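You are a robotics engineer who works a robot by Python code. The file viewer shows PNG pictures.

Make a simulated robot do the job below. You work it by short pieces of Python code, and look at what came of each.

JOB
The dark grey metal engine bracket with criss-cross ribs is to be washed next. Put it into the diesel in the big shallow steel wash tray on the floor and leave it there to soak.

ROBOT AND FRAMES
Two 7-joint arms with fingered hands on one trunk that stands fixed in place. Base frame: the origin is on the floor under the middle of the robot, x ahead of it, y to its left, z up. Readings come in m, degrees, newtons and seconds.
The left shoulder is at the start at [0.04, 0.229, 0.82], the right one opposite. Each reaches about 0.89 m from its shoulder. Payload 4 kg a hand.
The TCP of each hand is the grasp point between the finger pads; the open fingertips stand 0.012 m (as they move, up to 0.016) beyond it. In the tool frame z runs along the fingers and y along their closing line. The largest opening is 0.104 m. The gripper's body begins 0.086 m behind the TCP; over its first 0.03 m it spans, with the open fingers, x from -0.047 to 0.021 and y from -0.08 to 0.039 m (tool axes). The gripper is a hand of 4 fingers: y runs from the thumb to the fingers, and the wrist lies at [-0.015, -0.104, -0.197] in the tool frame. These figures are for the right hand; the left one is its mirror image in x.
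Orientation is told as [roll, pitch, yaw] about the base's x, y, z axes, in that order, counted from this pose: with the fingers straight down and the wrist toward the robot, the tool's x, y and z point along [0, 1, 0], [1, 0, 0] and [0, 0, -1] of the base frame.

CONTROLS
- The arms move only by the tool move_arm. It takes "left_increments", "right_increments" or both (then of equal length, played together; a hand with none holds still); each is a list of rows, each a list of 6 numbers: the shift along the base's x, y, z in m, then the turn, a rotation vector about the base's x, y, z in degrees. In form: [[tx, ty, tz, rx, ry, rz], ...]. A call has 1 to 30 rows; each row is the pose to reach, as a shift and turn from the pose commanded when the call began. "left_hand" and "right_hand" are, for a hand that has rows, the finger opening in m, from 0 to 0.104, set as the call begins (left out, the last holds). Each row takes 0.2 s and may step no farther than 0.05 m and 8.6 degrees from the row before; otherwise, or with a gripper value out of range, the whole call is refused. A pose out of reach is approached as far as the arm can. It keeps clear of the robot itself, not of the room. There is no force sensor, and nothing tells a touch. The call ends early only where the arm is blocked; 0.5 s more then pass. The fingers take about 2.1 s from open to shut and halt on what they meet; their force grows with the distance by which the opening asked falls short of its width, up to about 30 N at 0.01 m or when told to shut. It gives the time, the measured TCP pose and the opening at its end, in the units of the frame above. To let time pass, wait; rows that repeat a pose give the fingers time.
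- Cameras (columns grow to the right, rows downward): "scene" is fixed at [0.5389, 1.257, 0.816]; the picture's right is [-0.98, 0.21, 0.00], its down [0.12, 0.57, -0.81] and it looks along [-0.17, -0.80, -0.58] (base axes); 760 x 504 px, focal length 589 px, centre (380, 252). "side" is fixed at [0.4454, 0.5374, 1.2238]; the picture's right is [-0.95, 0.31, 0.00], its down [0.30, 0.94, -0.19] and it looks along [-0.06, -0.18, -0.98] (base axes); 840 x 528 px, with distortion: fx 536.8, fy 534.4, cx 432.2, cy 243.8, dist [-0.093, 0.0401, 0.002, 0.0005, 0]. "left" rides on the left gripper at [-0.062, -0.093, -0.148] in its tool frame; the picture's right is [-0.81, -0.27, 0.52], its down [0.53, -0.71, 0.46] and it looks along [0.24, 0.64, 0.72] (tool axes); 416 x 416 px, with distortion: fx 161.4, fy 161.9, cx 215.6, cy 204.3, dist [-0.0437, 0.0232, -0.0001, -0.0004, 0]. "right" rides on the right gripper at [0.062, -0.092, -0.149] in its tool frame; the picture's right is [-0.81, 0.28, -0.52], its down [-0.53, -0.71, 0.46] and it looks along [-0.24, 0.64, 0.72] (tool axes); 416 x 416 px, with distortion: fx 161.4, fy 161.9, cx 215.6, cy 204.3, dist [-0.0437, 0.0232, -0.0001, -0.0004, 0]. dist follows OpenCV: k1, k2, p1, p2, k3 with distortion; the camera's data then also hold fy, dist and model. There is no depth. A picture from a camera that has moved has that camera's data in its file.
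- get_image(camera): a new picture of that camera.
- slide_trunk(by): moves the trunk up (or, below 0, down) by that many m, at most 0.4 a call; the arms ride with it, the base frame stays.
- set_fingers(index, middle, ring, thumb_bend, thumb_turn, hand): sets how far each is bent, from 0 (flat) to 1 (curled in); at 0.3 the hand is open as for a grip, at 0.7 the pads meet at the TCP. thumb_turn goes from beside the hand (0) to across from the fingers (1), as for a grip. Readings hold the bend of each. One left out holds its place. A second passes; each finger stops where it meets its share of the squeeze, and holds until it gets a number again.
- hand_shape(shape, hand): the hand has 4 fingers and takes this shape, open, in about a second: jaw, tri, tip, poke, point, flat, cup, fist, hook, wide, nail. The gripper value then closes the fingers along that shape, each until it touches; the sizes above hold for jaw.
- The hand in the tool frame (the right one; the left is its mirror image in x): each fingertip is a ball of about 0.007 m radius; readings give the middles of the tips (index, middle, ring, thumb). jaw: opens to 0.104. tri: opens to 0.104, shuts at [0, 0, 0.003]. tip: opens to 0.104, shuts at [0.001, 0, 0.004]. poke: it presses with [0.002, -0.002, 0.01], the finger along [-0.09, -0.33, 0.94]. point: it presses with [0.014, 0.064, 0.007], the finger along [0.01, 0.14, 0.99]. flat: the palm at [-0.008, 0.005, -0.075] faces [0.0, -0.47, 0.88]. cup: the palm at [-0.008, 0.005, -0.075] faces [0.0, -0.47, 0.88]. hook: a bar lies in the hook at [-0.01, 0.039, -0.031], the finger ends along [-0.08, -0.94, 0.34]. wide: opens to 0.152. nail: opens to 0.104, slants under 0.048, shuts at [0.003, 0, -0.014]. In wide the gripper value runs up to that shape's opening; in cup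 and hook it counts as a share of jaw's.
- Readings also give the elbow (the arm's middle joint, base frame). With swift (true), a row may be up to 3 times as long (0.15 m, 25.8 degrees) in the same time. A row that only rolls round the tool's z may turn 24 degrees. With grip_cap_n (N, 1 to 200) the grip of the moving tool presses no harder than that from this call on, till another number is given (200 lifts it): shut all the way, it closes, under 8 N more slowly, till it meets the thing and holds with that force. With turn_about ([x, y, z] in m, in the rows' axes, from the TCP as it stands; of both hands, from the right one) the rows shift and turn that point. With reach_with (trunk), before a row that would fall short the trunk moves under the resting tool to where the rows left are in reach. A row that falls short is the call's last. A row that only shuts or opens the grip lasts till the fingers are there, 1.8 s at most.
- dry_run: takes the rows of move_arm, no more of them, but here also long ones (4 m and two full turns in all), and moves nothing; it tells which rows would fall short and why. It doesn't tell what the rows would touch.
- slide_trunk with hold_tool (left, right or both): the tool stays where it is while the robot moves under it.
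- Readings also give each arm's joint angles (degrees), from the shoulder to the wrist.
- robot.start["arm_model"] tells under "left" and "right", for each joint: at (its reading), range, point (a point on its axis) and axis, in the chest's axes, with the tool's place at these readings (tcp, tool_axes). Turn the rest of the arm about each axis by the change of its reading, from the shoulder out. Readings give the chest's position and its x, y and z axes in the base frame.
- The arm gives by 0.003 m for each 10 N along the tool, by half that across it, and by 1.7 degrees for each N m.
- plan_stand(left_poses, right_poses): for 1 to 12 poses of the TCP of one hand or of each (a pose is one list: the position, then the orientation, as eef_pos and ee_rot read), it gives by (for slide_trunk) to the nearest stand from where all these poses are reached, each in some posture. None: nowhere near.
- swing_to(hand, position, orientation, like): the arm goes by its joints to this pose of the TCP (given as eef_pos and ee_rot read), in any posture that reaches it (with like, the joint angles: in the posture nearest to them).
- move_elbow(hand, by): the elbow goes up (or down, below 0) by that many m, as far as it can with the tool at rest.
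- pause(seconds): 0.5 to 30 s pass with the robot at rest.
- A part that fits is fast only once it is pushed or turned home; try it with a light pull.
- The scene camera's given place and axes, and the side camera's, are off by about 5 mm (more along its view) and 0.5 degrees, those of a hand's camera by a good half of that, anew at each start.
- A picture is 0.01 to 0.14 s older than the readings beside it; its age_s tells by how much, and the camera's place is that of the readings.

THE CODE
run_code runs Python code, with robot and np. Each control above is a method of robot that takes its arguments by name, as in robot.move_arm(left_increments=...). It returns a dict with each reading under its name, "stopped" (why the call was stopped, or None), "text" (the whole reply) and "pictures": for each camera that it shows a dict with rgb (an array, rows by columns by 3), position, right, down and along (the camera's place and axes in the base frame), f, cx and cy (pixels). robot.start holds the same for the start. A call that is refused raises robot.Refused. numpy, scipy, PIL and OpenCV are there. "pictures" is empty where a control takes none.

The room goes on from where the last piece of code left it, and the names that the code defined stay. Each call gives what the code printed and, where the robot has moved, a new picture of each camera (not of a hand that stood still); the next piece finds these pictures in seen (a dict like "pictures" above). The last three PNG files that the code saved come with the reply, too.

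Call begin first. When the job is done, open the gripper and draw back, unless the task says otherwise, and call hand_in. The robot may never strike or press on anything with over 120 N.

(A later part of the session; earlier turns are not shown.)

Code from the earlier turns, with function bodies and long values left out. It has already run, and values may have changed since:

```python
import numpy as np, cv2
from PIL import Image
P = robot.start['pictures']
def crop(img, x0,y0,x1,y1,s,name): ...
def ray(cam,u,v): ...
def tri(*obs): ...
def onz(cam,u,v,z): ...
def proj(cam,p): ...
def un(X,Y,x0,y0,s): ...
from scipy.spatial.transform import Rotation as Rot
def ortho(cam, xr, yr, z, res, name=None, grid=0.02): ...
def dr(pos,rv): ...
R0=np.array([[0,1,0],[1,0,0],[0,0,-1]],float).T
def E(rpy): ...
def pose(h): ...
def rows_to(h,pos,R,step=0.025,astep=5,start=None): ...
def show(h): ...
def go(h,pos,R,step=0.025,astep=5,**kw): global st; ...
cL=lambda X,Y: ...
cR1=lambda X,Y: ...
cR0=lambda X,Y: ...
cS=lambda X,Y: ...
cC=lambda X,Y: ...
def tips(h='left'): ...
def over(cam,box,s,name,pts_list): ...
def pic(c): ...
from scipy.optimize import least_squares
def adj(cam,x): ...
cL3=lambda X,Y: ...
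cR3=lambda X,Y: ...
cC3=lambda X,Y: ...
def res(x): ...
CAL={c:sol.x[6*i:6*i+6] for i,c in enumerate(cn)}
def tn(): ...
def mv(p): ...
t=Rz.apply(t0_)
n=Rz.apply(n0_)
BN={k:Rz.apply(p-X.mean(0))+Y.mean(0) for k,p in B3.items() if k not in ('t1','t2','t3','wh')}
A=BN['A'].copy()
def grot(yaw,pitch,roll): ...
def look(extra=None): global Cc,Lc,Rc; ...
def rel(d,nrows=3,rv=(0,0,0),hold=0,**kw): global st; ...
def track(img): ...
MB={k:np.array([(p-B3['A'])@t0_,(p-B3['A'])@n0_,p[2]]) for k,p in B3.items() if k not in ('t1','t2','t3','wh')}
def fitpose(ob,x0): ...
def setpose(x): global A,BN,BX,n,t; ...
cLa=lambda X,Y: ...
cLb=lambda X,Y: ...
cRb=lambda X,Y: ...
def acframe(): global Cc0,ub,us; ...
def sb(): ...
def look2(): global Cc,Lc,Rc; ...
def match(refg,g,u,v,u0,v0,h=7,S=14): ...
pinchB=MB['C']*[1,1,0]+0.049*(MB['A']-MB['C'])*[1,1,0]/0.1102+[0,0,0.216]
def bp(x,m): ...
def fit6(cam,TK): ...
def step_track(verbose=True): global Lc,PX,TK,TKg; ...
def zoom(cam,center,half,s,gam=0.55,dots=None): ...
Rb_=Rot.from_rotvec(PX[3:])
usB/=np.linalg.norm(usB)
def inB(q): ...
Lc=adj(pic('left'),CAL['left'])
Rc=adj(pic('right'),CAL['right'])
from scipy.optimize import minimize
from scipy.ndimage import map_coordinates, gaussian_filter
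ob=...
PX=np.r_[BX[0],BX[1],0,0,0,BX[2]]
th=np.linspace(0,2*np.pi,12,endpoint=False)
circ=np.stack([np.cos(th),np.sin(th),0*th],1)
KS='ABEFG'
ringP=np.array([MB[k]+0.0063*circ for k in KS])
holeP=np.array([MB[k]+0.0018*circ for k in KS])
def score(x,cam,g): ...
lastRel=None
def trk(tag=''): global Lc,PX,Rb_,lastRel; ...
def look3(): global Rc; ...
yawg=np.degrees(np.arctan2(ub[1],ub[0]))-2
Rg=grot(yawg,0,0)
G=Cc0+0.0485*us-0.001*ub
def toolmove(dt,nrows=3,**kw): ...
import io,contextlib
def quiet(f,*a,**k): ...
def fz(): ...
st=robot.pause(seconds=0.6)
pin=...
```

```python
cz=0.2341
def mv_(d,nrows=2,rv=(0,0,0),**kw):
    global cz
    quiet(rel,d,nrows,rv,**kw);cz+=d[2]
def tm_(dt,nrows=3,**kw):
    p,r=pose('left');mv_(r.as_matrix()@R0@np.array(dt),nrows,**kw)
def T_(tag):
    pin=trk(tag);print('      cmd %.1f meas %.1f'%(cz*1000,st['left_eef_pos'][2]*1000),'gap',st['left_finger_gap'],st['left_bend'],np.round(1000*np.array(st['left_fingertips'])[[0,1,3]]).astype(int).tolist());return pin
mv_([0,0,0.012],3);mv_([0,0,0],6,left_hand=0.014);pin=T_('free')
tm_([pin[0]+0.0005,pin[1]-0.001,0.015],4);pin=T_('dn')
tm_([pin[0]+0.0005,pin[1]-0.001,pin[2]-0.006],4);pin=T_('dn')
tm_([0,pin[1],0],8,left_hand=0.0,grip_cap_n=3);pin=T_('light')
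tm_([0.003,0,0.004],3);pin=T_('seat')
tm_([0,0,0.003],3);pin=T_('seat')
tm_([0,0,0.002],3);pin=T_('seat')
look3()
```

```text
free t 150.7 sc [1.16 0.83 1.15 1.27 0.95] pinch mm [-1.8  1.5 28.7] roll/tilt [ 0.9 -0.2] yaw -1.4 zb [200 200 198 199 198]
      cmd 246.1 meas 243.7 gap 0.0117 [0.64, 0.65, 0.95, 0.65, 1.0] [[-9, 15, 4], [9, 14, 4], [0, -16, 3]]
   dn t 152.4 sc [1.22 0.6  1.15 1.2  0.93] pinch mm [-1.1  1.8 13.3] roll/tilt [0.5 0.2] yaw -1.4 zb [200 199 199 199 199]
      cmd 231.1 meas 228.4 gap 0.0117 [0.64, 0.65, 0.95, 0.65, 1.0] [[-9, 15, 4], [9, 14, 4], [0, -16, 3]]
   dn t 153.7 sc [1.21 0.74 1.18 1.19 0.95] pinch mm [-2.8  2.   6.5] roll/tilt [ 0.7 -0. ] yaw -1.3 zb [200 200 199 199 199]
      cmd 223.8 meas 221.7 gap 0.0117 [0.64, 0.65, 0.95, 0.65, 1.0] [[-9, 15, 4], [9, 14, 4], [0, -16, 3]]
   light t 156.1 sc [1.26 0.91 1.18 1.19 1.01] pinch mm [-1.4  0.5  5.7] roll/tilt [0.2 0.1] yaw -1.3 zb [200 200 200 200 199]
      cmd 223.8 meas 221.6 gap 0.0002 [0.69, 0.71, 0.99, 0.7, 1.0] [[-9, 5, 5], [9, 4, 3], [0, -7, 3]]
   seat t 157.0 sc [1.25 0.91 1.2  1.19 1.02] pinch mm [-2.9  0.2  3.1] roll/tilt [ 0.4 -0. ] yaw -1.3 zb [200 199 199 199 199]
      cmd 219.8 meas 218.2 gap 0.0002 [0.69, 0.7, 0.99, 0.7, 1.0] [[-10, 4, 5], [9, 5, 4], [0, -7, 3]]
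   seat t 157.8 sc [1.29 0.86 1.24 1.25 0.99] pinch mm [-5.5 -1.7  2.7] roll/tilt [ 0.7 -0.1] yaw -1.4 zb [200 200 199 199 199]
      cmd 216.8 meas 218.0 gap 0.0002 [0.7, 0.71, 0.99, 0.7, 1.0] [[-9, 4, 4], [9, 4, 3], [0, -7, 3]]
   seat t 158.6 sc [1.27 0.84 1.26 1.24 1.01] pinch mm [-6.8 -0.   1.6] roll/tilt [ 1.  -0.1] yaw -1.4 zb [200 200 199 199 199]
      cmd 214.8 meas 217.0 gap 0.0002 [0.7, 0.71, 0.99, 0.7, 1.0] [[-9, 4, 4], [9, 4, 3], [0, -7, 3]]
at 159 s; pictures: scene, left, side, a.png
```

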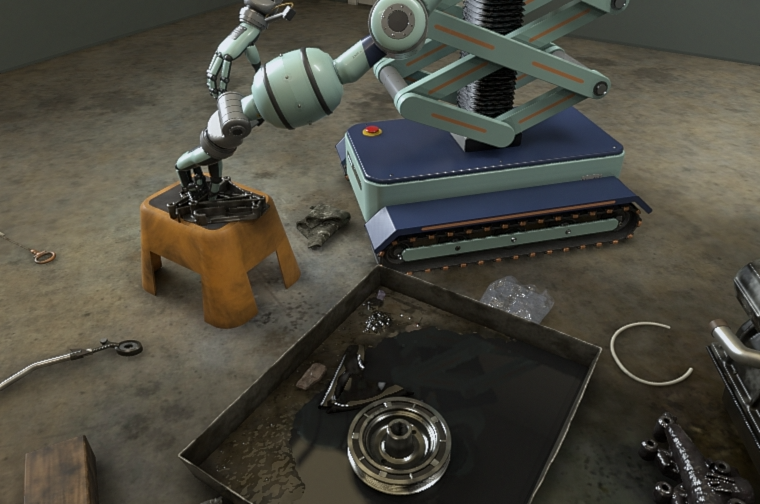

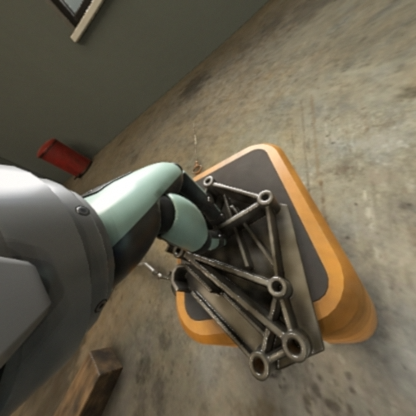

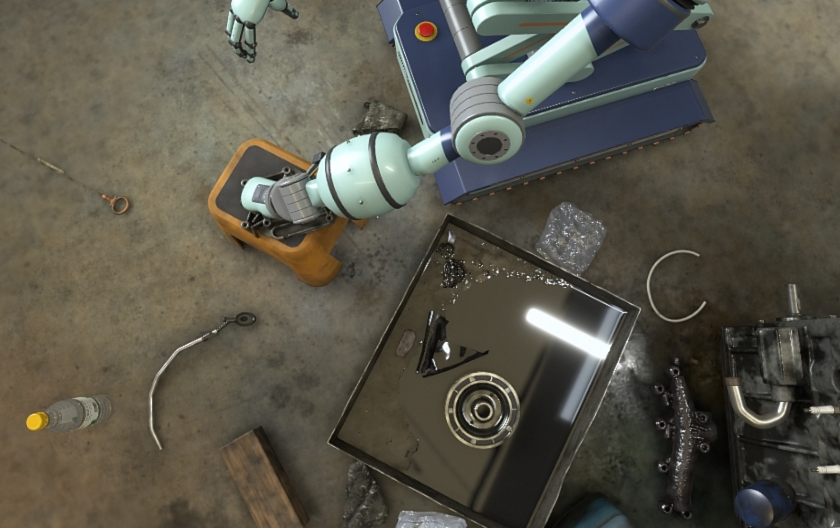

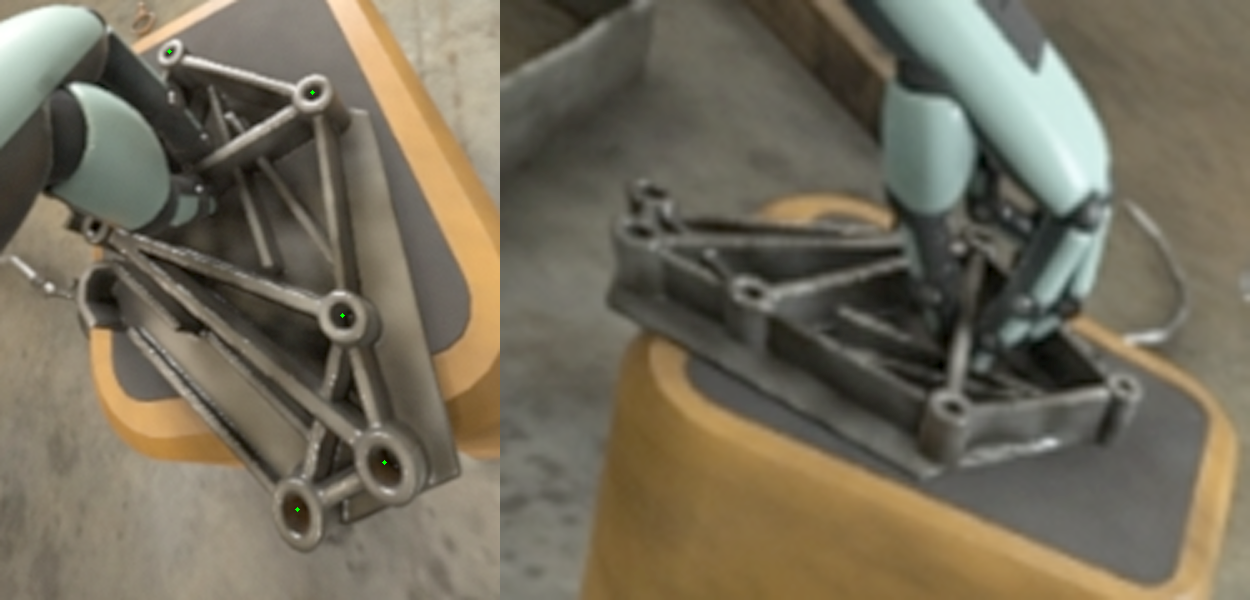

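```python
acc=[]
mv_([0,0,0.004],2)
def camtool():
    c=pic('left');p,r=pose('left');M=r.as_matrix()@R0
    return M.T@(c['position']-p),M.T@np.stack([c['right'],c['down'],c['along']],1)
print(camtool())
c0=P['left'];M0=E(robot.start['left_ee_rot']).as_matrix()@R0
CT_p=np.array([-0.062,-0.093,-0.148]);print(M0.T@(c0['position']-robot.start['left_eef_pos']))
Rs=[]
for d in ([0,0,0.0005],[-0.001,-0.002,0],[-0.001,-0.002,0],[0,0,0]):
    mv_(d,2);a,b=camtool();acc.append(a);Rs.append(b)
print(np.array(acc))
CT_R=Rot.from_matrix(np.array(Rs+[M0.T@np.stack([c0['right'],c0['down'],c0['along']],1)])).mean().as_matrix();print(CT_R)
_pic=pic
def pic(c):
    d=_pic(c)
    if c=='left':
        d=dict(d);p,r=pose('left');M=r.as_matrix()@R0
        d['position']=p+M@CT_p;d['right'],d['down'],d['along']=(M@CT_R).T
    return d
mv_([0,0,0],6,left_hand=0.014,grip_cap_n=200);pin=T_('open')
for i in range(3):
    tm_([0,0.004,0],3);pin=T_('thumb push')
tm_([0,-0.008,0],3);pin=T_('back')
for i in range(3):
    tm_([0,-0.004,0],3);pin=T_('finger push')
look3()
```

```text
(array([-0.0614, -0.0924, -0.1481]), array([[-0.8117,  0.5308,  0.2432],
       [-0.2729, -0.7133,  0.6454],
       [ 0.5162,  0.4576,  0.724 ]]))
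[-0.0623 -0.0914 -0.1483]
[[-0.0615 -0.0923 -0.1481]
 [-0.0617 -0.091  -0.1472]
 [-0.0634 -0.0916 -0.1471]
 [-0.0633 -0.0915 -0.1471]]
[[-0.811   0.532   0.2435]
 [-0.2755 -0.7144  0.6433]
 [ 0.5162  0.4546  0.7259]]
   open t 164.8 sc [1.27 0.6  1.26 1.15 0.98] pinch mm [0.1 1.8 2.5] roll/tilt [ 0.9 -0. ] yaw -1.8 zb [199 199 197 198 197]
      cmd 219.3 meas 216.8 gap 0.0128 [0.64, 0.65, 0.95, 0.65, 1.0] [[-9, 14, 5], [9, 14, 4], [0, -14, 3]]
   thumb push t 165.9 sc [1.22 0.07 1.29 1.15 1.  ] pinch mm [ 0.7 -1.8  2.1] roll/tilt [ 0.5 -0.1] yaw -1.8 zb [200 199 199 199 198]
      cmd 219.3 meas 217.1 gap 0.0154 [0.65, 0.66, 0.95, 0.64, 1.0] [[-9, 14, 3], [9, 12, 2], [0, -16, 3]]
   thumb push t 166.9 sc [ 1.21 -0.1   1.29  1.2   1.01] pinch mm [ 0.6 -4.   2.4] roll/tilt [0.8 0.1] yaw -2.5 zb [200 200 199 199 199]
      cmd 219.4 meas 217.7 gap 0.0138 [0.64, 0.65, 0.95, 0.64, 1.0] [[-9, 14, 4], [8, 14, 4], [0, -16, 3]]
   thumb push t 167.7 sc [ 1.21 -0.08  1.27  1.2   1.02] pinch mm [ 1.  -7.   5.8] roll/tilt [3.  2.3] yaw -3.7 zb [198 193 190 200 199]
      cmd 219.4 meas 216.7 gap 0.0138 [0.64, 0.65, 0.95, 0.64, 1.0] [[-9, 14, 4], [8, 14, 4], [0, -16, 3]]
   back t 168.8 sc [1.22 0.04 1.3  1.17 0.97] pinch mm [1.3 1.2 2.3] roll/tilt [ 1.  -0.1] yaw -2.7 zb [200 199 198 198 198]
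      cmd 219.3 meas 216.7 gap 0.0158 [0.65, 0.64, 0.95, 0.64, 1.0] [[-8, 15, 3], [8, 14, 4], [0, -16, 3]]
   finger push t 169.9 sc [1.24 0.57 1.27 1.2  0.95] pinch mm [0.5 4.7 2.5] roll/tilt [0.6 0. ] yaw -2.5 zb [199 199 198 198 197]
      cmd 219.3 meas 216.6 gap 0.0136 [0.64, 0.64, 0.95, 0.64, 1.0] [[-9, 14, 4], [8, 14, 4], [0, -16, 3]]
   finger push t 171.0 sc [1.23 0.77 1.26 1.14 0.93] pinch mm [0.7 6.8 2.2] roll/tilt [0.7 0.1] yaw -2.3 zb [199 199 198 198 198]
      cmd 219.3 meas 216.5 gap 0.0167 [0.64, 0.64, 0.95, 0.64, 1.0] [[-9, 14, 4], [10, 16, 4], [0, -16, 3]]
   finger push t 171.9 sc [1.28 0.84 1.22 1.14 0.93] pinch mm [-1.2  7.6  2.2] roll/tilt [0.3 0.1] yaw -1.8 zb [200 199 199 199 199]
      cmd 219.3 meas 217.3 gap 0.0156 [0.64, 0.64, 0.95, 0.64, 1.0] [[-9, 14, 4], [10, 15, 4], [0, -16, 3]]
at 172 s; pictures: scene, left, side, a.png
```

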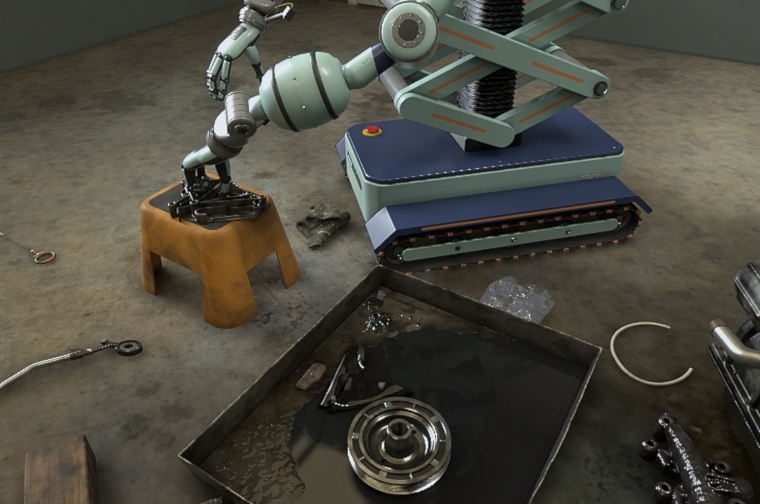

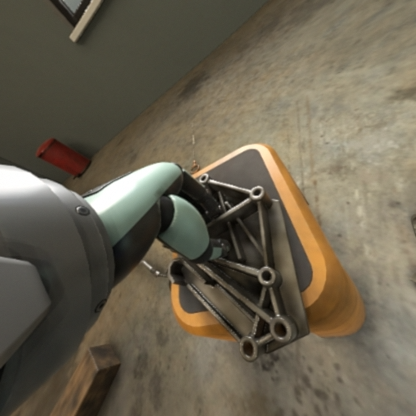

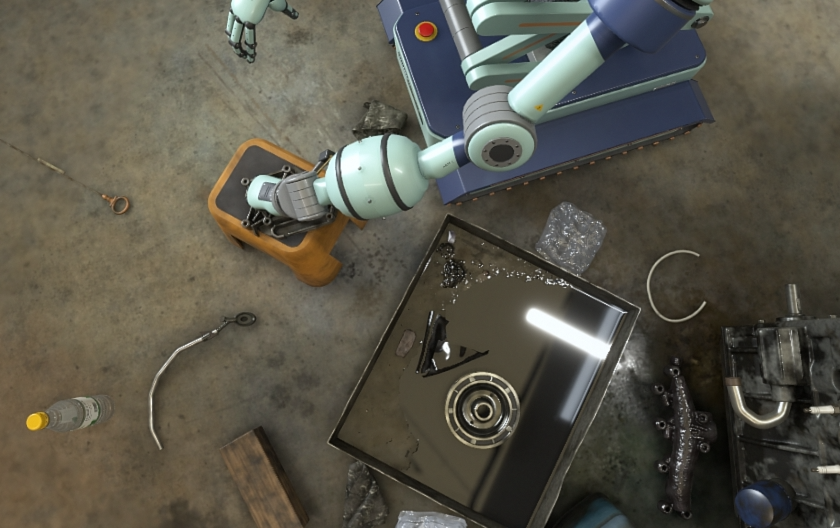

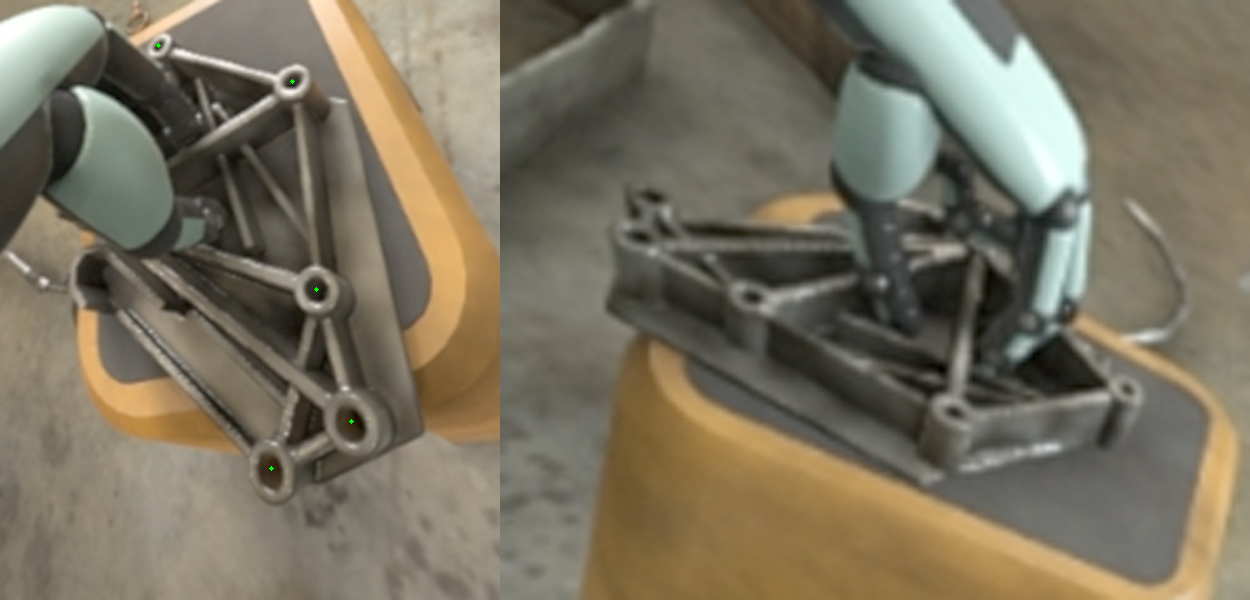

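```python
tm_([0,0.006,0],3);mv_([0,0,0.035],4);pin=T_('clear')
def camat(pos,rot):
    d=dict(P['left']);M=E(rot).as_matrix()@R0;d['position']=np.array(pos)+M@CT_p;d['right'],d['down'],d['along']=(M@CT_R).T
    return adj(d,CAL['left'])
mk={'A':(211,175,.230),'E':(249,187,.2254),'F':(277,187,.227),'G':(277,217,.2236),'U':(194,271,.223)}
c0=camat([0.6083,0.2347,0.219],[7.8,-8.6,-64.4]);W0={k:onz(c0,*v) for k,v in mk.items()}
g0=np.array([0.6083,0.2347,0.219])
for pos,rot,tr in (([0.6069,0.2335,0.2207],[7.7,-8.5,-64.5],{'A':(1.5,-.75),'E':(1.5,0),'F':(1.75,.75),'G':(1.5,1),'U':(.75,-.5)}),([0.6064,0.2329,0.2247],[7.8,-8.7,-64.7],{'A':(5,-.5),'E':(3.5,1),'F':(3.5,2.25),'G':(1.5,2.5),'U':(.25,-2.25)})):
    c=camat(pos,rot);mvf=lambda x,w:g0+x[:3]+Rot.from_rotvec(x[3:]).apply(w-g0)
    s=least_squares(lambda x:np.concatenate([proj(c,mvf(x,W0[k]))[0]-np.add(mk[k][:2],tr[k]) for k in mk]),np.zeros(6))
    tt=np.array([.911,.413,0]);nn=np.array([-.413,.911,0]);d=s.x[:3]-(np.array(pos)-g0)
    print('rms %.2f'%np.sqrt(np.mean(s.fun**2)),'slip t,n,z mm',np.round(1000*np.array([d@tt,d@nn,d[2]]),1),'rot t,n,z',np.round(np.degrees([s.x[3:]@tt,s.x[3:]@nn,s.x[5]]),1),{k:round(1000*(mvf(s.x,W0[k])-W0[k])[2],1) for k in mk})
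```

```text
clear t 174.2 sc [1.13 0.85 1.2  1.19 0.91] pinch mm [-2.6  1.2 36.7] roll/tilt [1.1 0. ] yaw -1.7 zb [200 199 198 199 198]
      cmd 254.3 meas 251.4 gap 0.0154 [0.64, 0.64, 0.95, 0.64, 1.0] [[-9, 14, 4], [10, 15, 4], [0, -16, 3]]
rms 0.05 slip t,n,z mm [-1.   0.  -0.6] rot t,n,z [-0.   0.1 -1.1] {'A': np.float64(1.2), 'E': np.float64(1.2), 'F': np.float64(1.2), 'G': np.float64(1.2), 'U': np.float64(1.0)}
rms 0.07 slip t,n,z mm [-1.4 -0.9 -1.8] rot t,n,z [ 1.8 -0.2 -3.1] {'A': np.float64(1.1), 'E': np.float64(3.0), 'F': np.float64(3.7), 'G': np.float64(4.6), 'U': np.float64(5.0)}
at 174 s; pictures: scene, left, side
```

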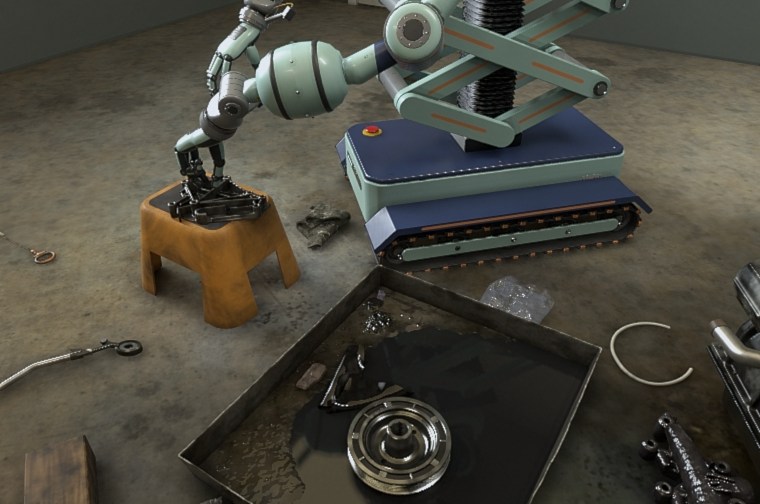

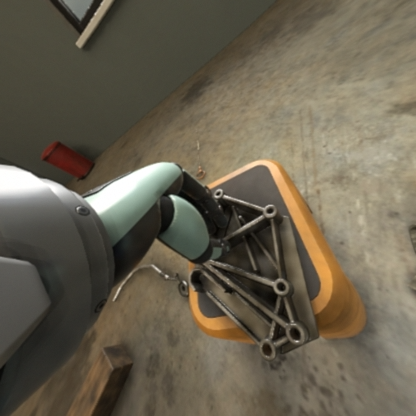

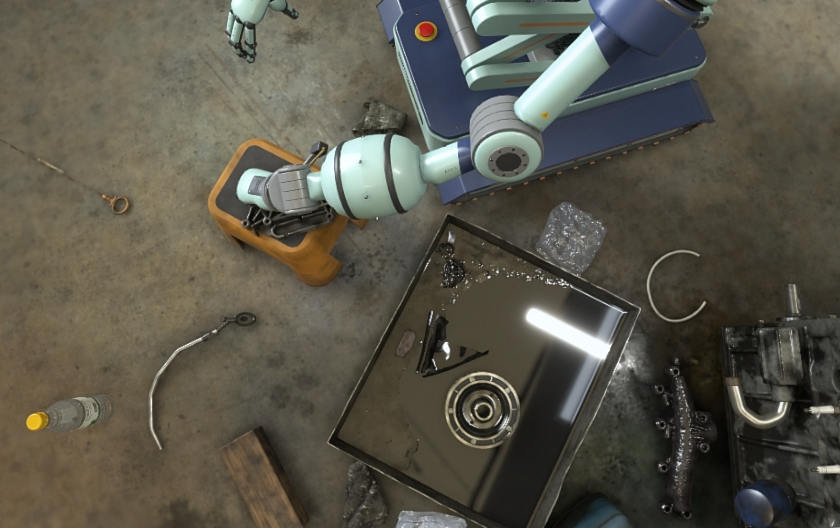

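```python
mv_([0,0,0.02],3)
st=robot.hand_shape(shape='tip',hand='left');mv_([0,0,0],8,left_hand=0.014);pin=T_('free')
tm_([pin[0]+0.003,pin[1]-0.001,pin[2]-0.02],5);pin=T_('dn')
tm_([pin[0]+0.003,pin[1]-0.0005,pin[2]-0.006],4);pin=T_('dn')
tm_([0,0,pin[2]-0.0005],3);pin=T_('dn')
tm_([0,pin[1]-0.0005,0],8,left_hand=0.0);st=robot.pause(seconds=0.6);pin=T_('shut')
for i in range(7):
    mv_([0,0,0.0025],2);pin=T_('up')
    if pin[2]>0.0095: break
look3()
```

```text
free t 179.6 sc [1.05 0.68 1.11 1.14 0.96] pinch mm [-1.8  1.  56.6] roll/tilt [1.1 0. ] yaw -1.6 zb [200 199 197 198 198]
      cmd 274.3 meas 270.9 gap 0.0138 [0.64, 0.93, 0.95, 0.64, 1.0] [[-1, 13, 4], [9, -3, -47], [-1, -15, 3]]
   dn t 181.2 sc [1.17 0.87 1.22 1.25 0.91] pinch mm [-2.7  1.  20.6] roll/tilt [0.7 0.1] yaw -1.7 zb [199 199 197 198 198]
      cmd 237.7 meas 234.9 gap 0.0138 [0.64, 0.93, 0.95, 0.64, 1.0] [[-1, 13, 4], [9, -3, -47], [-1, -15, 3]]
   dn t 182.3 sc [1.3  0.88 1.24 1.2  0.93] pinch mm [-3.4  1.9  6.5] roll/tilt [ 1.1 -0.1] yaw -1.6 zb [201 200 198 200 199]
      cmd 223.1 meas 222.1 gap 0.0138 [0.64, 0.93, 0.95, 0.64, 1.0] [[-1, 13, 4], [9, -3, -47], [-1, -15, 3]]
   dn t 183.4 sc [1.26 0.83 1.28 1.23 0.97] pinch mm [-3.6  0.5  2.2] roll/tilt [0.6 0.3] yaw -1.8 zb [201 201 200 201 200]
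      cmd 217.1 meas 218.7 gap 0.0153 [0.65, 0.93, 0.95, 0.64, 1.0] [[-1, 13, 4], [9, -3, -47], [-1, -15, 3]]
   shut t 186.1 sc [1.28 0.86 1.32 1.22 0.94] pinch mm [-3.6 -0.2  1.8] roll/tilt [0.4 0.6] yaw -1.7 zb [200 200 200 200 200]
      cmd 217.1 meas 217.8 gap 0.0019 [0.7, 1.0, 1.0, 0.69, 1.0] [[-2, 7, 5], [9, -2, -60], [0, -6, 2]]
   up t 186.7 sc [1.31 0.86 1.22 1.25 0.97] pinch mm [-4.1 -0.8  2.1] roll/tilt [0.6 0.3] yaw -0.7 zb [199 198 197 198 198]
      cmd 219.6 meas 216.0 gap 0.0023 [0.71, 1.0, 1.0, 0.69, 1.0] [[-2, 3, 3], [9, -2, -60], [-1, -5, 1]]
   up t 187.3 sc [1.26 0.85 1.14 0.98 1.07] pinch mm [-3.9 -1.6  3.6] roll/tilt [0.4 0.4] yaw 4.6 zb [199 199 198 199 198]
      cmd 222.1 meas 218.1 gap 0.002 [0.71, 1.0, 1.0, 0.69, 1.0] [[-2, 3, 2], [9, -2, -60], [0, -4, 1]]
   up t 188.2 sc [ 0.15  0.07 -0.03 -0.14  1.19] pinch mm [-1.9 -3.3 10.8] roll/tilt [1.1 4. ] yaw 4.9 zb [197 191 191 202 201]
      cmd 224.6 meas 221.9 gap 0.0017 [0.71, 1.0, 1.0, 0.69, 1.0] [[-3, 2, 2], [9, -2, -60], [3, -4, 0]]
at 188 s; pictures: scene, left, side, a.png
```

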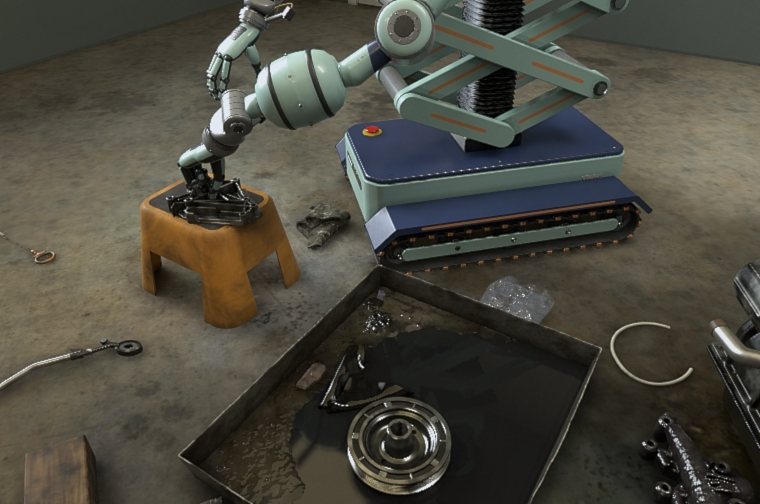

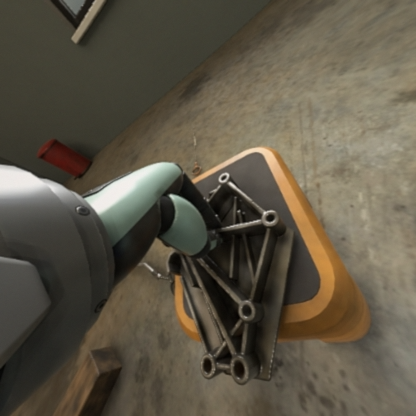

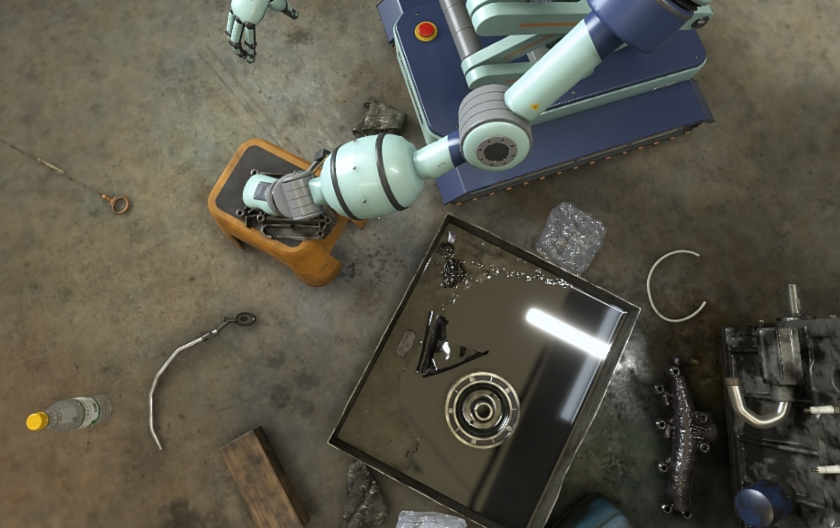

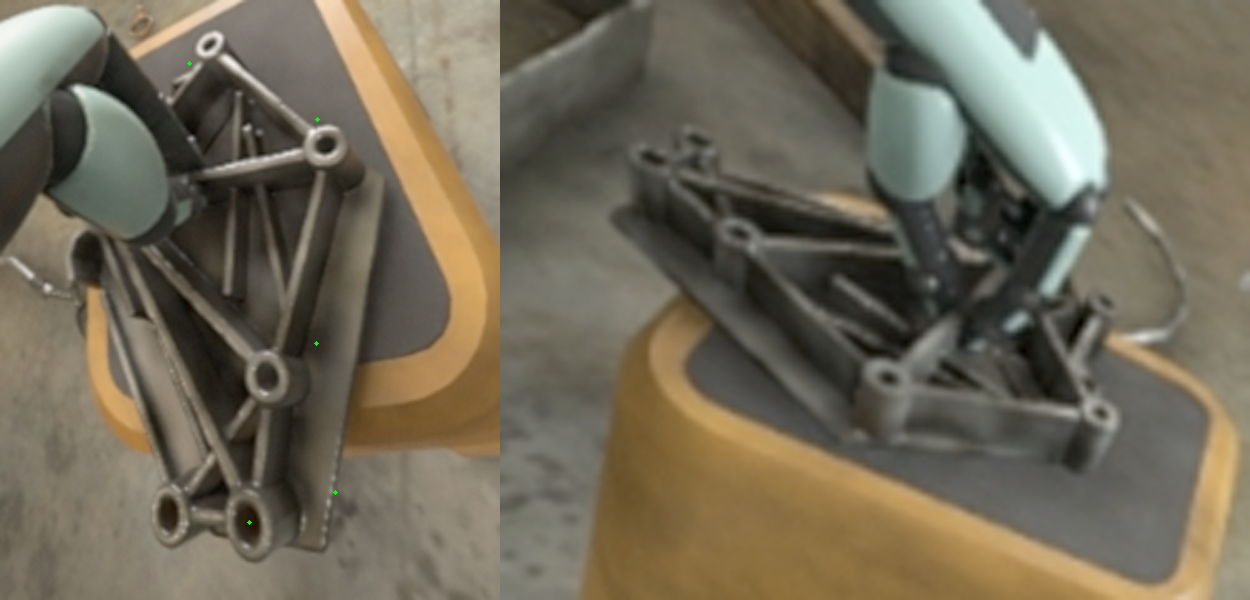

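```python
def refit(Lpts,Rpts):
    global PX,lastRel
    l=adj(pic('left'),CAL['left'])
    ob=[(k,l,un(*v,140,160,2.5)) for k,v in Lpts.items()]+[(k,Rc,un(v[0]-500,v[1],50,60,5)) for k,v in Rpts.items()]
    s=least_squares(lambda x: np.concatenate([proj(c,bp(x,MB[k]))[0]-np.array(v) for k,c,v in ob]),PX);PX=s.x;lastRel=None
    print('rms',np.sqrt(np.mean(s.fun**2)),np.degrees(PX[3:]))
refit(dict(A=(325,145),B=(209,45),E=(266,376),F=(249,521),G=(170,515)),dict(A=(886,379),B=(1099,412),E=(738,235),F=(651,157),G=(697,141),D=(1099,303)))
pin=T_('now')
for q in tips()[[0,3]]: print('tip s,b,z',inB(q))
p=np.array(st['left_eef_pos']);T=tips()[[0,3]]
Image.fromarray(np.hstack([zoom(Lc,p,30,9,dots=T),zoom(Rc,p,18,15,dots=T)])).save('a.png')
```

```text
rms 0.32897173994915935 [  0.4129   1.2166 -19.4853]
   now t 188.2 sc [1.31 0.91 0.94 1.14 1.22] pinch mm [-2.3 -2.1  4.3] roll/tilt [0.2 1.6] yaw 19.0 zb [202 201 200 204 203]
      cmd 224.6 meas 221.9 gap 0.0017 [0.71, 1.0, 1.0, 0.69, 1.0] [[-3, 2, 2], [9, -2, -60], [3, -4, 0]]
tip s,b,z [0.0483 0.0045 0.2188]
tip s,b,z [ 0.0443 -0.0034  0.2199]
at 188 s; pictures: a.png
```

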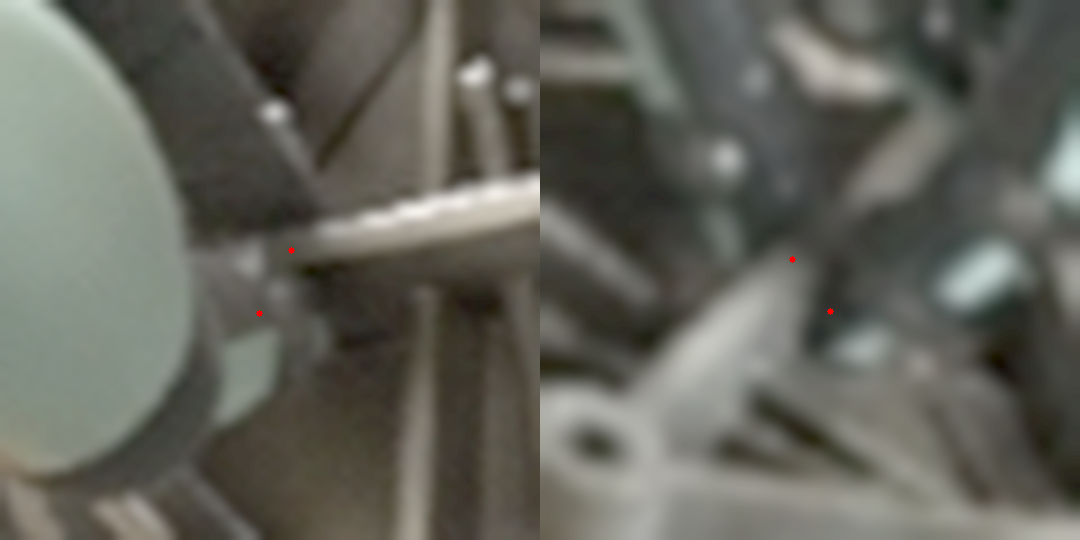

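```python
import re,inspect
def trk(tag=''):
    global PX,Lc,lastRel,Rb_,SC,REL
    Lc=adj(pic('left'),CAL['left']);g0=np.log(cv2.cvtColor(Lc['rgb'],cv2.COLOR_RGB2GRAY).astype(float)+15)
    g=gaussian_filter(g0,0.6);p,r=pose('left');M=r.as_matrix()@R0
    seeds=[PX.copy()]
    if lastRel is not None:
        Rw=Rot.from_matrix(M)*lastRel[1];seeds.append(np.r_[p+M@lastRel[0]-[0,0,.2],Rw.as_rotvec()])
    rng=np.random.default_rng(0);sc=np.array([.001,.001,.001,.012,.012,.012]);best=None
    for N_,amp in ((500,1.0),(6000,2.5)):
        cand=[]
        for s0 in seeds:
            c0=bp(s0,pinchB)
            for i in range(N_):
                k=rng.choice([0.3,1.0]) if i else 0
                Rn=Rot.from_rotvec(rng.normal(0,0.06*k*amp,3))*Rot.from_rotvec(s0[3:])
                x=np.r_[c0+rng.normal(0,0.002*k,3)-Rn.apply(pinchB-[0,0,.2])-[0,0,.2],Rn.as_rotvec()]
                cand.append((score(x,Lc,g).sum(),x))
        cand.sort(key=lambda a:-a[0])
        for _,x in cand[:int(6*amp*amp)]:
            o_=minimize(lambda d:-score(x+d*sc,Lc,g).sum(),np.zeros(6),method='Nelder-Mead',options=dict(initial_simplex=np.vstack([np.zeros(6),1.5*np.eye(6)]),maxfev=500,xatol=.02,fatol=1e-3))
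            if best is None or o_.fun<best[0]: best=(o_.fun,x+o_.x*sc)
        if np.sort(score(best[1],Lc,g))[1]>0.5: break
    PX=best[1];Rb_=Rot.from_rotvec(PX[3:]);SC=score(PX,Lc,g)
    lastRel=(M.T@(PX[:3]+[0,0,.2]-p),Rot.from_matrix(M).inv()*Rb_)
    pin=M.T@(bp(PX,pinchB)-p);up=M.T@Rb_.apply([0,0,1]);ac=M.T@Rb_.apply(-usB)
    REL=np.r_[np.degrees(np.arcsin(up[:2])),np.degrees(np.arctan2(ac[1],ac[0]))]
    print('  ',tag,'t',st['t'],'sc %.1f'%np.sort(SC)[1],'pinch',np.round(pin*1000,1),'roll/tilt/yaw',np.round(REL,1),'zb',np.array([int(round(1000*bp(PX,MB[k]*[1,1,0]+[0,0,0.2])[2])) for k in 'ABDFG']))
    return pin
for i in range(5):
    mv_([0,0,0.002],2);pin=T_('up')
    if pin[2]>0.0095 or np.sort(SC)[1]<0.5: break
else:
    for i in range(3):
        st=robot.pause(seconds=2);pin=T_('wait')
        if pin[2]>0.0095 or np.sort(SC)[1]<0.5: break
look3()
```

```text
up t 189.1 sc 0.9 pinch [-1.8 -2.5  4.9] roll/tilt/yaw [-0.6  3.2 23.4] zb [204 200 200 208 208]
      cmd 226.6 meas 224.0 gap 0.0002 [0.71, 1.0, 1.0, 0.7, 1.0] [[-3, 3, 3], [9, -2, -60], [4, -4, 1]]
   up t 189.8 sc 0.9 pinch [-1.8 -2.5  4.8] roll/tilt/yaw [-1.2  3.3 23.6] zb [204 201 202 210 210]
      cmd 228.6 meas 224.9 gap 0.0002 [0.71, 1.0, 1.0, 0.7, 1.0] [[-3, 3, 3], [9, -2, -60], [3, -4, 0]]
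   up t 190.5 sc 0.9 pinch [-2.  -2.5  5. ] roll/tilt/yaw [-2.3  4.6 23.9] zb [206 200 203 215 215]
      cmd 230.6 meas 227.0 gap 0.0002 [0.71, 1.0, 1.0, 0.7, 1.0] [[-3, 3, 3], [9, -2, -60], [3, -4, 0]]
   up t 191.3 sc 0.9 pinch [-2.  -2.5  5.2] roll/tilt/yaw [-2.3  4.8 23.4] zb [208 202 205 217 217]
      cmd 232.6 meas 229.0 gap 0.0002 [0.71, 1.0, 1.0, 0.7, 1.0] [[-3, 3, 3], [9, -2, -60], [3, -4, 0]]
   up t 191.9 sc 0.9 pinch [-2.2 -2.4  5.3] roll/tilt/yaw [-2.8  4.7 22.7] zb [208 203 206 217 218]
      cmd 234.6 meas 229.8 gap 0.0002 [0.71, 1.0, 1.0, 0.7, 1.0] [[-3, 3, 3], [9, -2, -60], [2, -4, 1]]
   wait t 193.9 sc 0.0 pinch [-16.1  -3.2  24.5] roll/tilt/yaw [20.9 13.6 21.2] zb [221 196 165 213 201]
      cmd 234.6 meas 234.2 gap 0.0002 [0.74, 0.95, 0.97, 0.78, 0.96] [[-4, -8, -1], [9, -4, -50], [-15, 11, -5]]
at 194 s; pictures: scene, left, side, a.png
```

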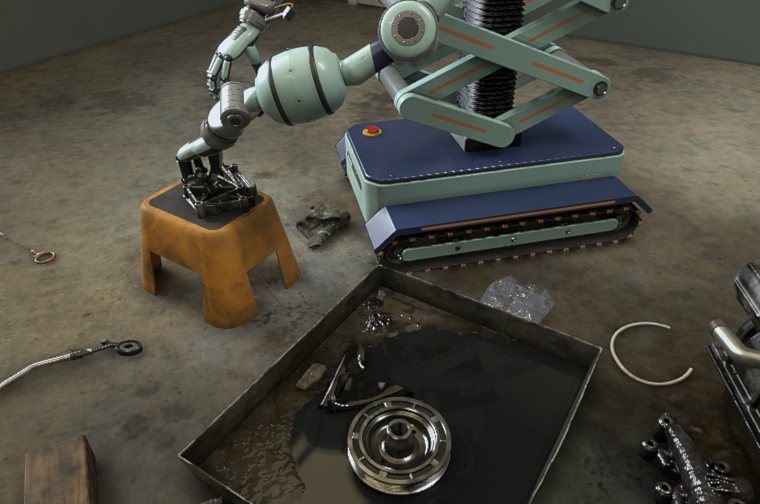

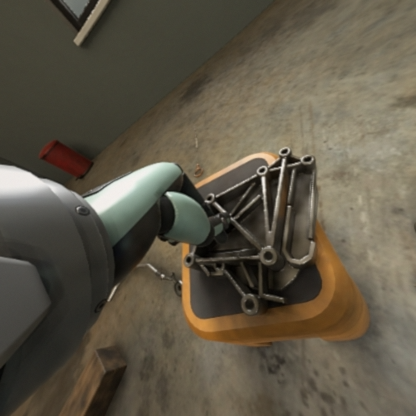

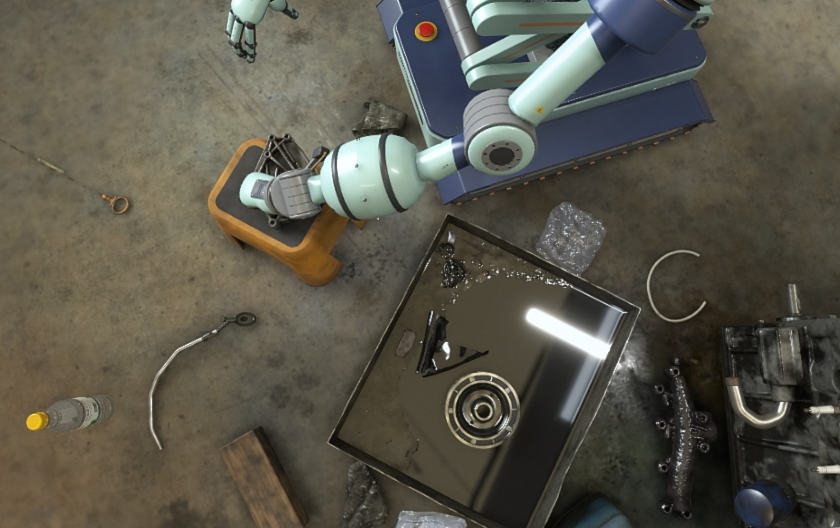

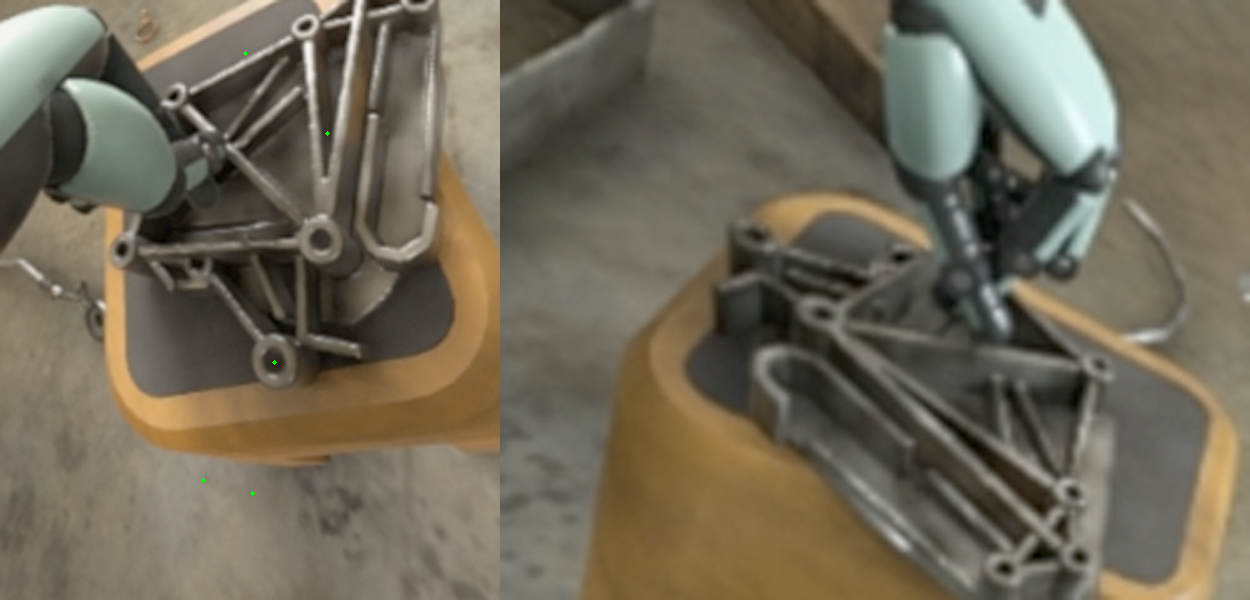

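```python
mv_([0,0,0.035],5);print(cz,st['left_eef_pos'])
mv_([0,0,0],8,left_hand=0.03);print(cz,st['left_eef_pos'])
Lc=adj(pic('left'),CAL['left']);Rc=adj(pic('right'),CAL['right'])
a=cv2.resize(Lc['rgb'][140:330,160:350],None,fx=4,fy=4,interpolation=cv2.INTER_CUBIC)
b=cv2.resize(Rc['rgb'][80:207,70:190],None,fx=6,fy=6,interpolation=cv2.INTER_CUBIC)[:760]
Image.fromarray(np.hstack([a,b])).save('a.png')
```

```text
0.2696270766604496 [0.6469, 0.1849, 0.2665]
0.2696270766604496 [0.6469, 0.1849, 0.2664]
at 198 s; pictures: scene, left, side, a.png
```

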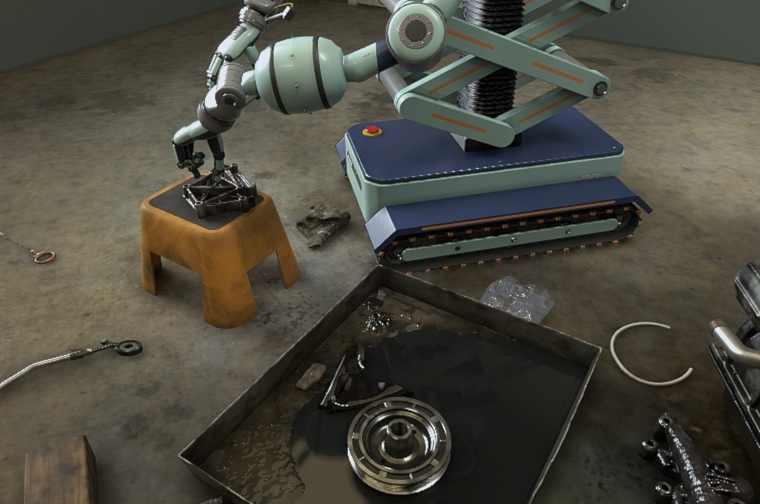

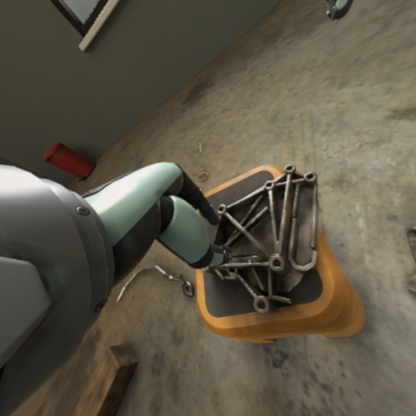

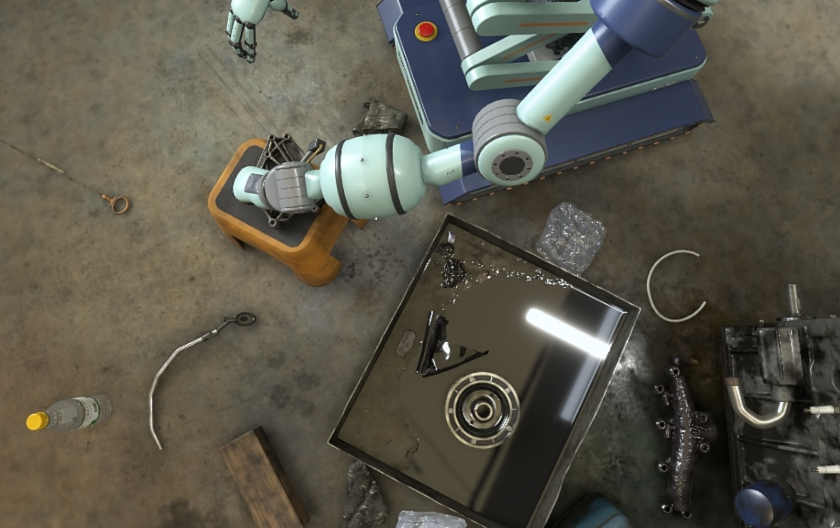

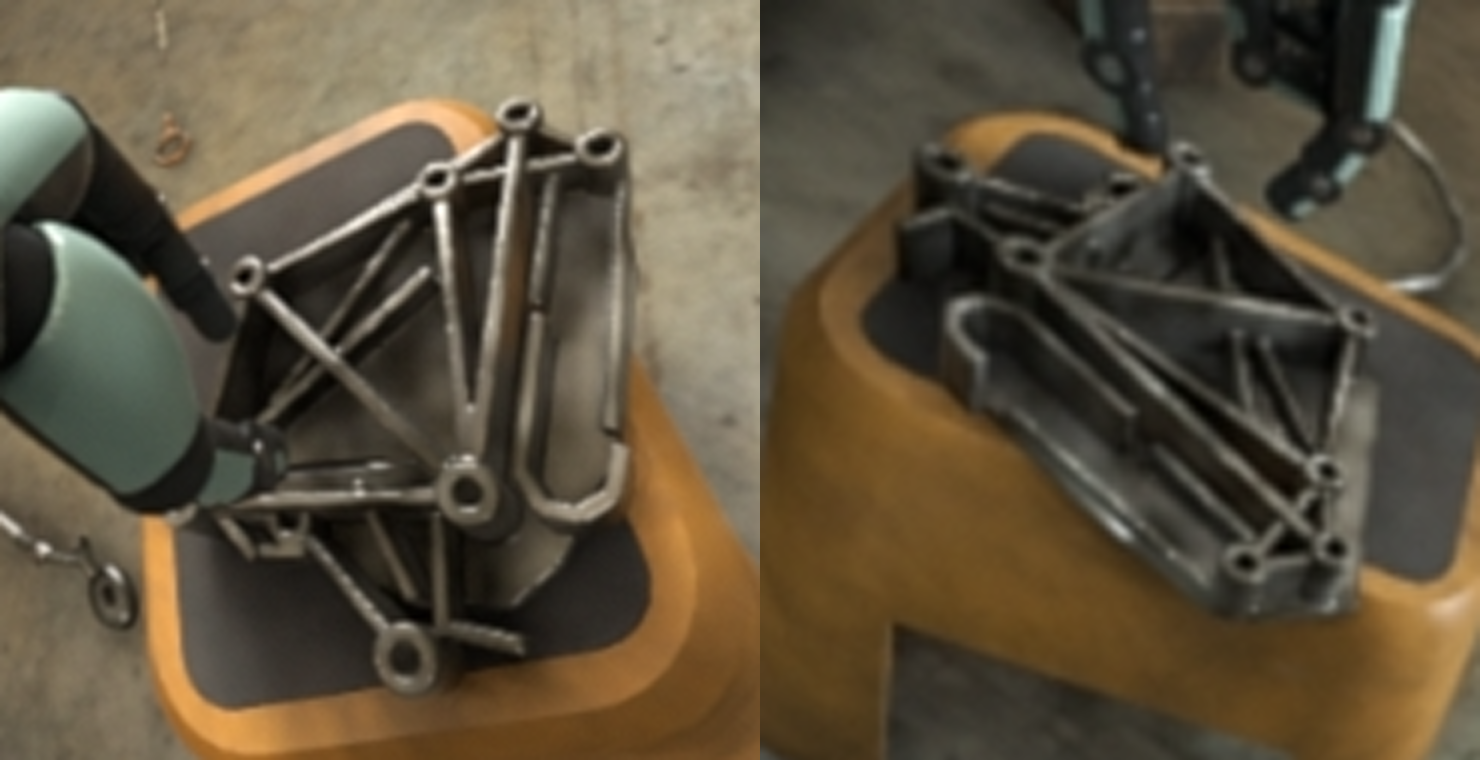

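```python
ob=[(k,(Lc,*un(*v,160,140,4))) for k,v in dict(A=(248,275),C=(465,492),D=(406,657),E=(437,179),F=(519,114),G=(598,148)).items()]
ob+=[(k,(Rc,*un(v[0]-760,v[1],70,80,6))) for k,v in dict(A=(1357,319),B=(1186,157),C=(1024,256),D=(940,160),E=(1324,470),F=(1333,548),G=(1245,559)).items()]
setpose(fitpose(ob,[0.68,0.14,1.5]));acframe()
PX=np.r_[BX[0],BX[1],0,0,0,BX[2]];lastRel=None
for k in 'ABCDEFG': print(k,BN[k])
KS='ACEFG';ringP=np.array([MB[k]+0.0063*circ for k in KS]);holeP=np.array([MB[k]+0.0018*circ for k in KS])
pinchB=np.array([0.028,0,0.216]);usB=np.array([-1.,0,0])
trk()
print(np.degrees(np.arctan2(-n[1],-n[0])))
im=ortho(Lc,(0.53,0.73),(0.04,0.28),0.218,0.0003,None,0.02)
for q in (A+0.028*t+0.0095*n,):
    cv2.circle(im,(int((0.28-q[1])/0.0003),int((0.73-q[0])/0.0003)),25,(255,0,0),1)
Image.fromarray(im).save('a.png')
```

```text
rms px 0.47212648124202194
A [0.6904 0.149  0.    ] angle 108.4093090261995 COM [0.6273 0.143  0.    ]
A [0.6904 0.149  0.2301]
B [0.6641 0.2281 0.2321]
C [0.5845 0.1793 0.2331]
D [0.5809 0.2226 0.229 ]
E [0.6411 0.0883 0.2254]
F [0.6249 0.058  0.2269]
G [0.5967 0.063  0.2236]
    t 198.1 sc 0.9 pinch [12.2 34.9 52.5] roll/tilt/yaw [  0.3  -0.1 -53.5] zb [198 198 197 199 199]
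18.409309026199487
at 198 s; pictures: a.png
```

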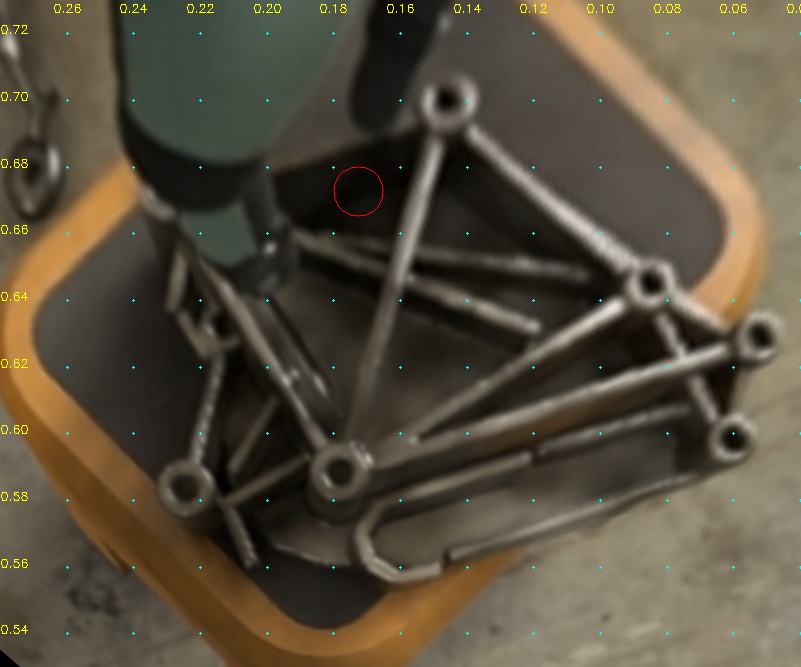

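```python
mv_([0,0,0.015],2)
st=robot.hand_shape(shape='tri',hand='left');mv_([0,0,0],8,left_hand=0.014)
G=A+0.028*t-0.002*n;yawg=18.4
go('left',[G[0],G[1],0.262],grot(yawg,8,0),step=0.015);cz=st['left_eef_pos'][2]
pin=T_('hover')
def drp(way):
    p0,r0=pose('left')
    rows=[list(np.array(p)-p0)+list((grot(y,pi_,0)*r0.inv()).as_rotvec(degrees=True)) for p,y,pi_ in way]
    print(robot.dry_run(left_increments=rows)['text'].split('\nleft fingertips')[0])
way=[([G[0],G[1],0.214],18.4,8),([0.665,0.19,0.218],18.4,8),([0.66,0.19,0.278],18.4,33),([0.65,0.19,0.32],18.4,58),([0.64,0.19,0.37],18.4,62),([0.55,0.32,0.37],25,62),([0.42,0.46,0.3],40,62),([0.25,0.55,0.24],55,60),([0.23,0.53,0.17],55,55),([0.23,0.53,0.13],55,50),([0.245,0.555,0.11],55,45),([0.245,0.565,0.08],55,30),([0.245,0.565,0.045],55,14),([0.245,0.565,0.02],55,3)]
drp(way)
```

```text
left t 206.1 pos [0.683, 0.1744, 0.2612] rot [0.0, -8.1, 18.5] gap 0.0127 stopped None 
  q [32.0, -0.5, -17.3, 51.7, -23.0, -46.4, 47.1] elbow [0.2461, 0.2151, 0.5197]
   hover t 206.1 sc 1.0 pinch [ 0.  -6.7 44.2] roll/tilt/yaw [-0.8  7.7 -0.1] zb [200 201 201 199 199]
      cmd 261.2 meas 261.2 gap 0.0127 [0.65, 0.65, 0.95, 0.66, 1.0] [[-9, 14, 4], [8, 14, 4], [1, -15, 3]]
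every row is in reach
at 206 s; pictures: scene, left, side
```

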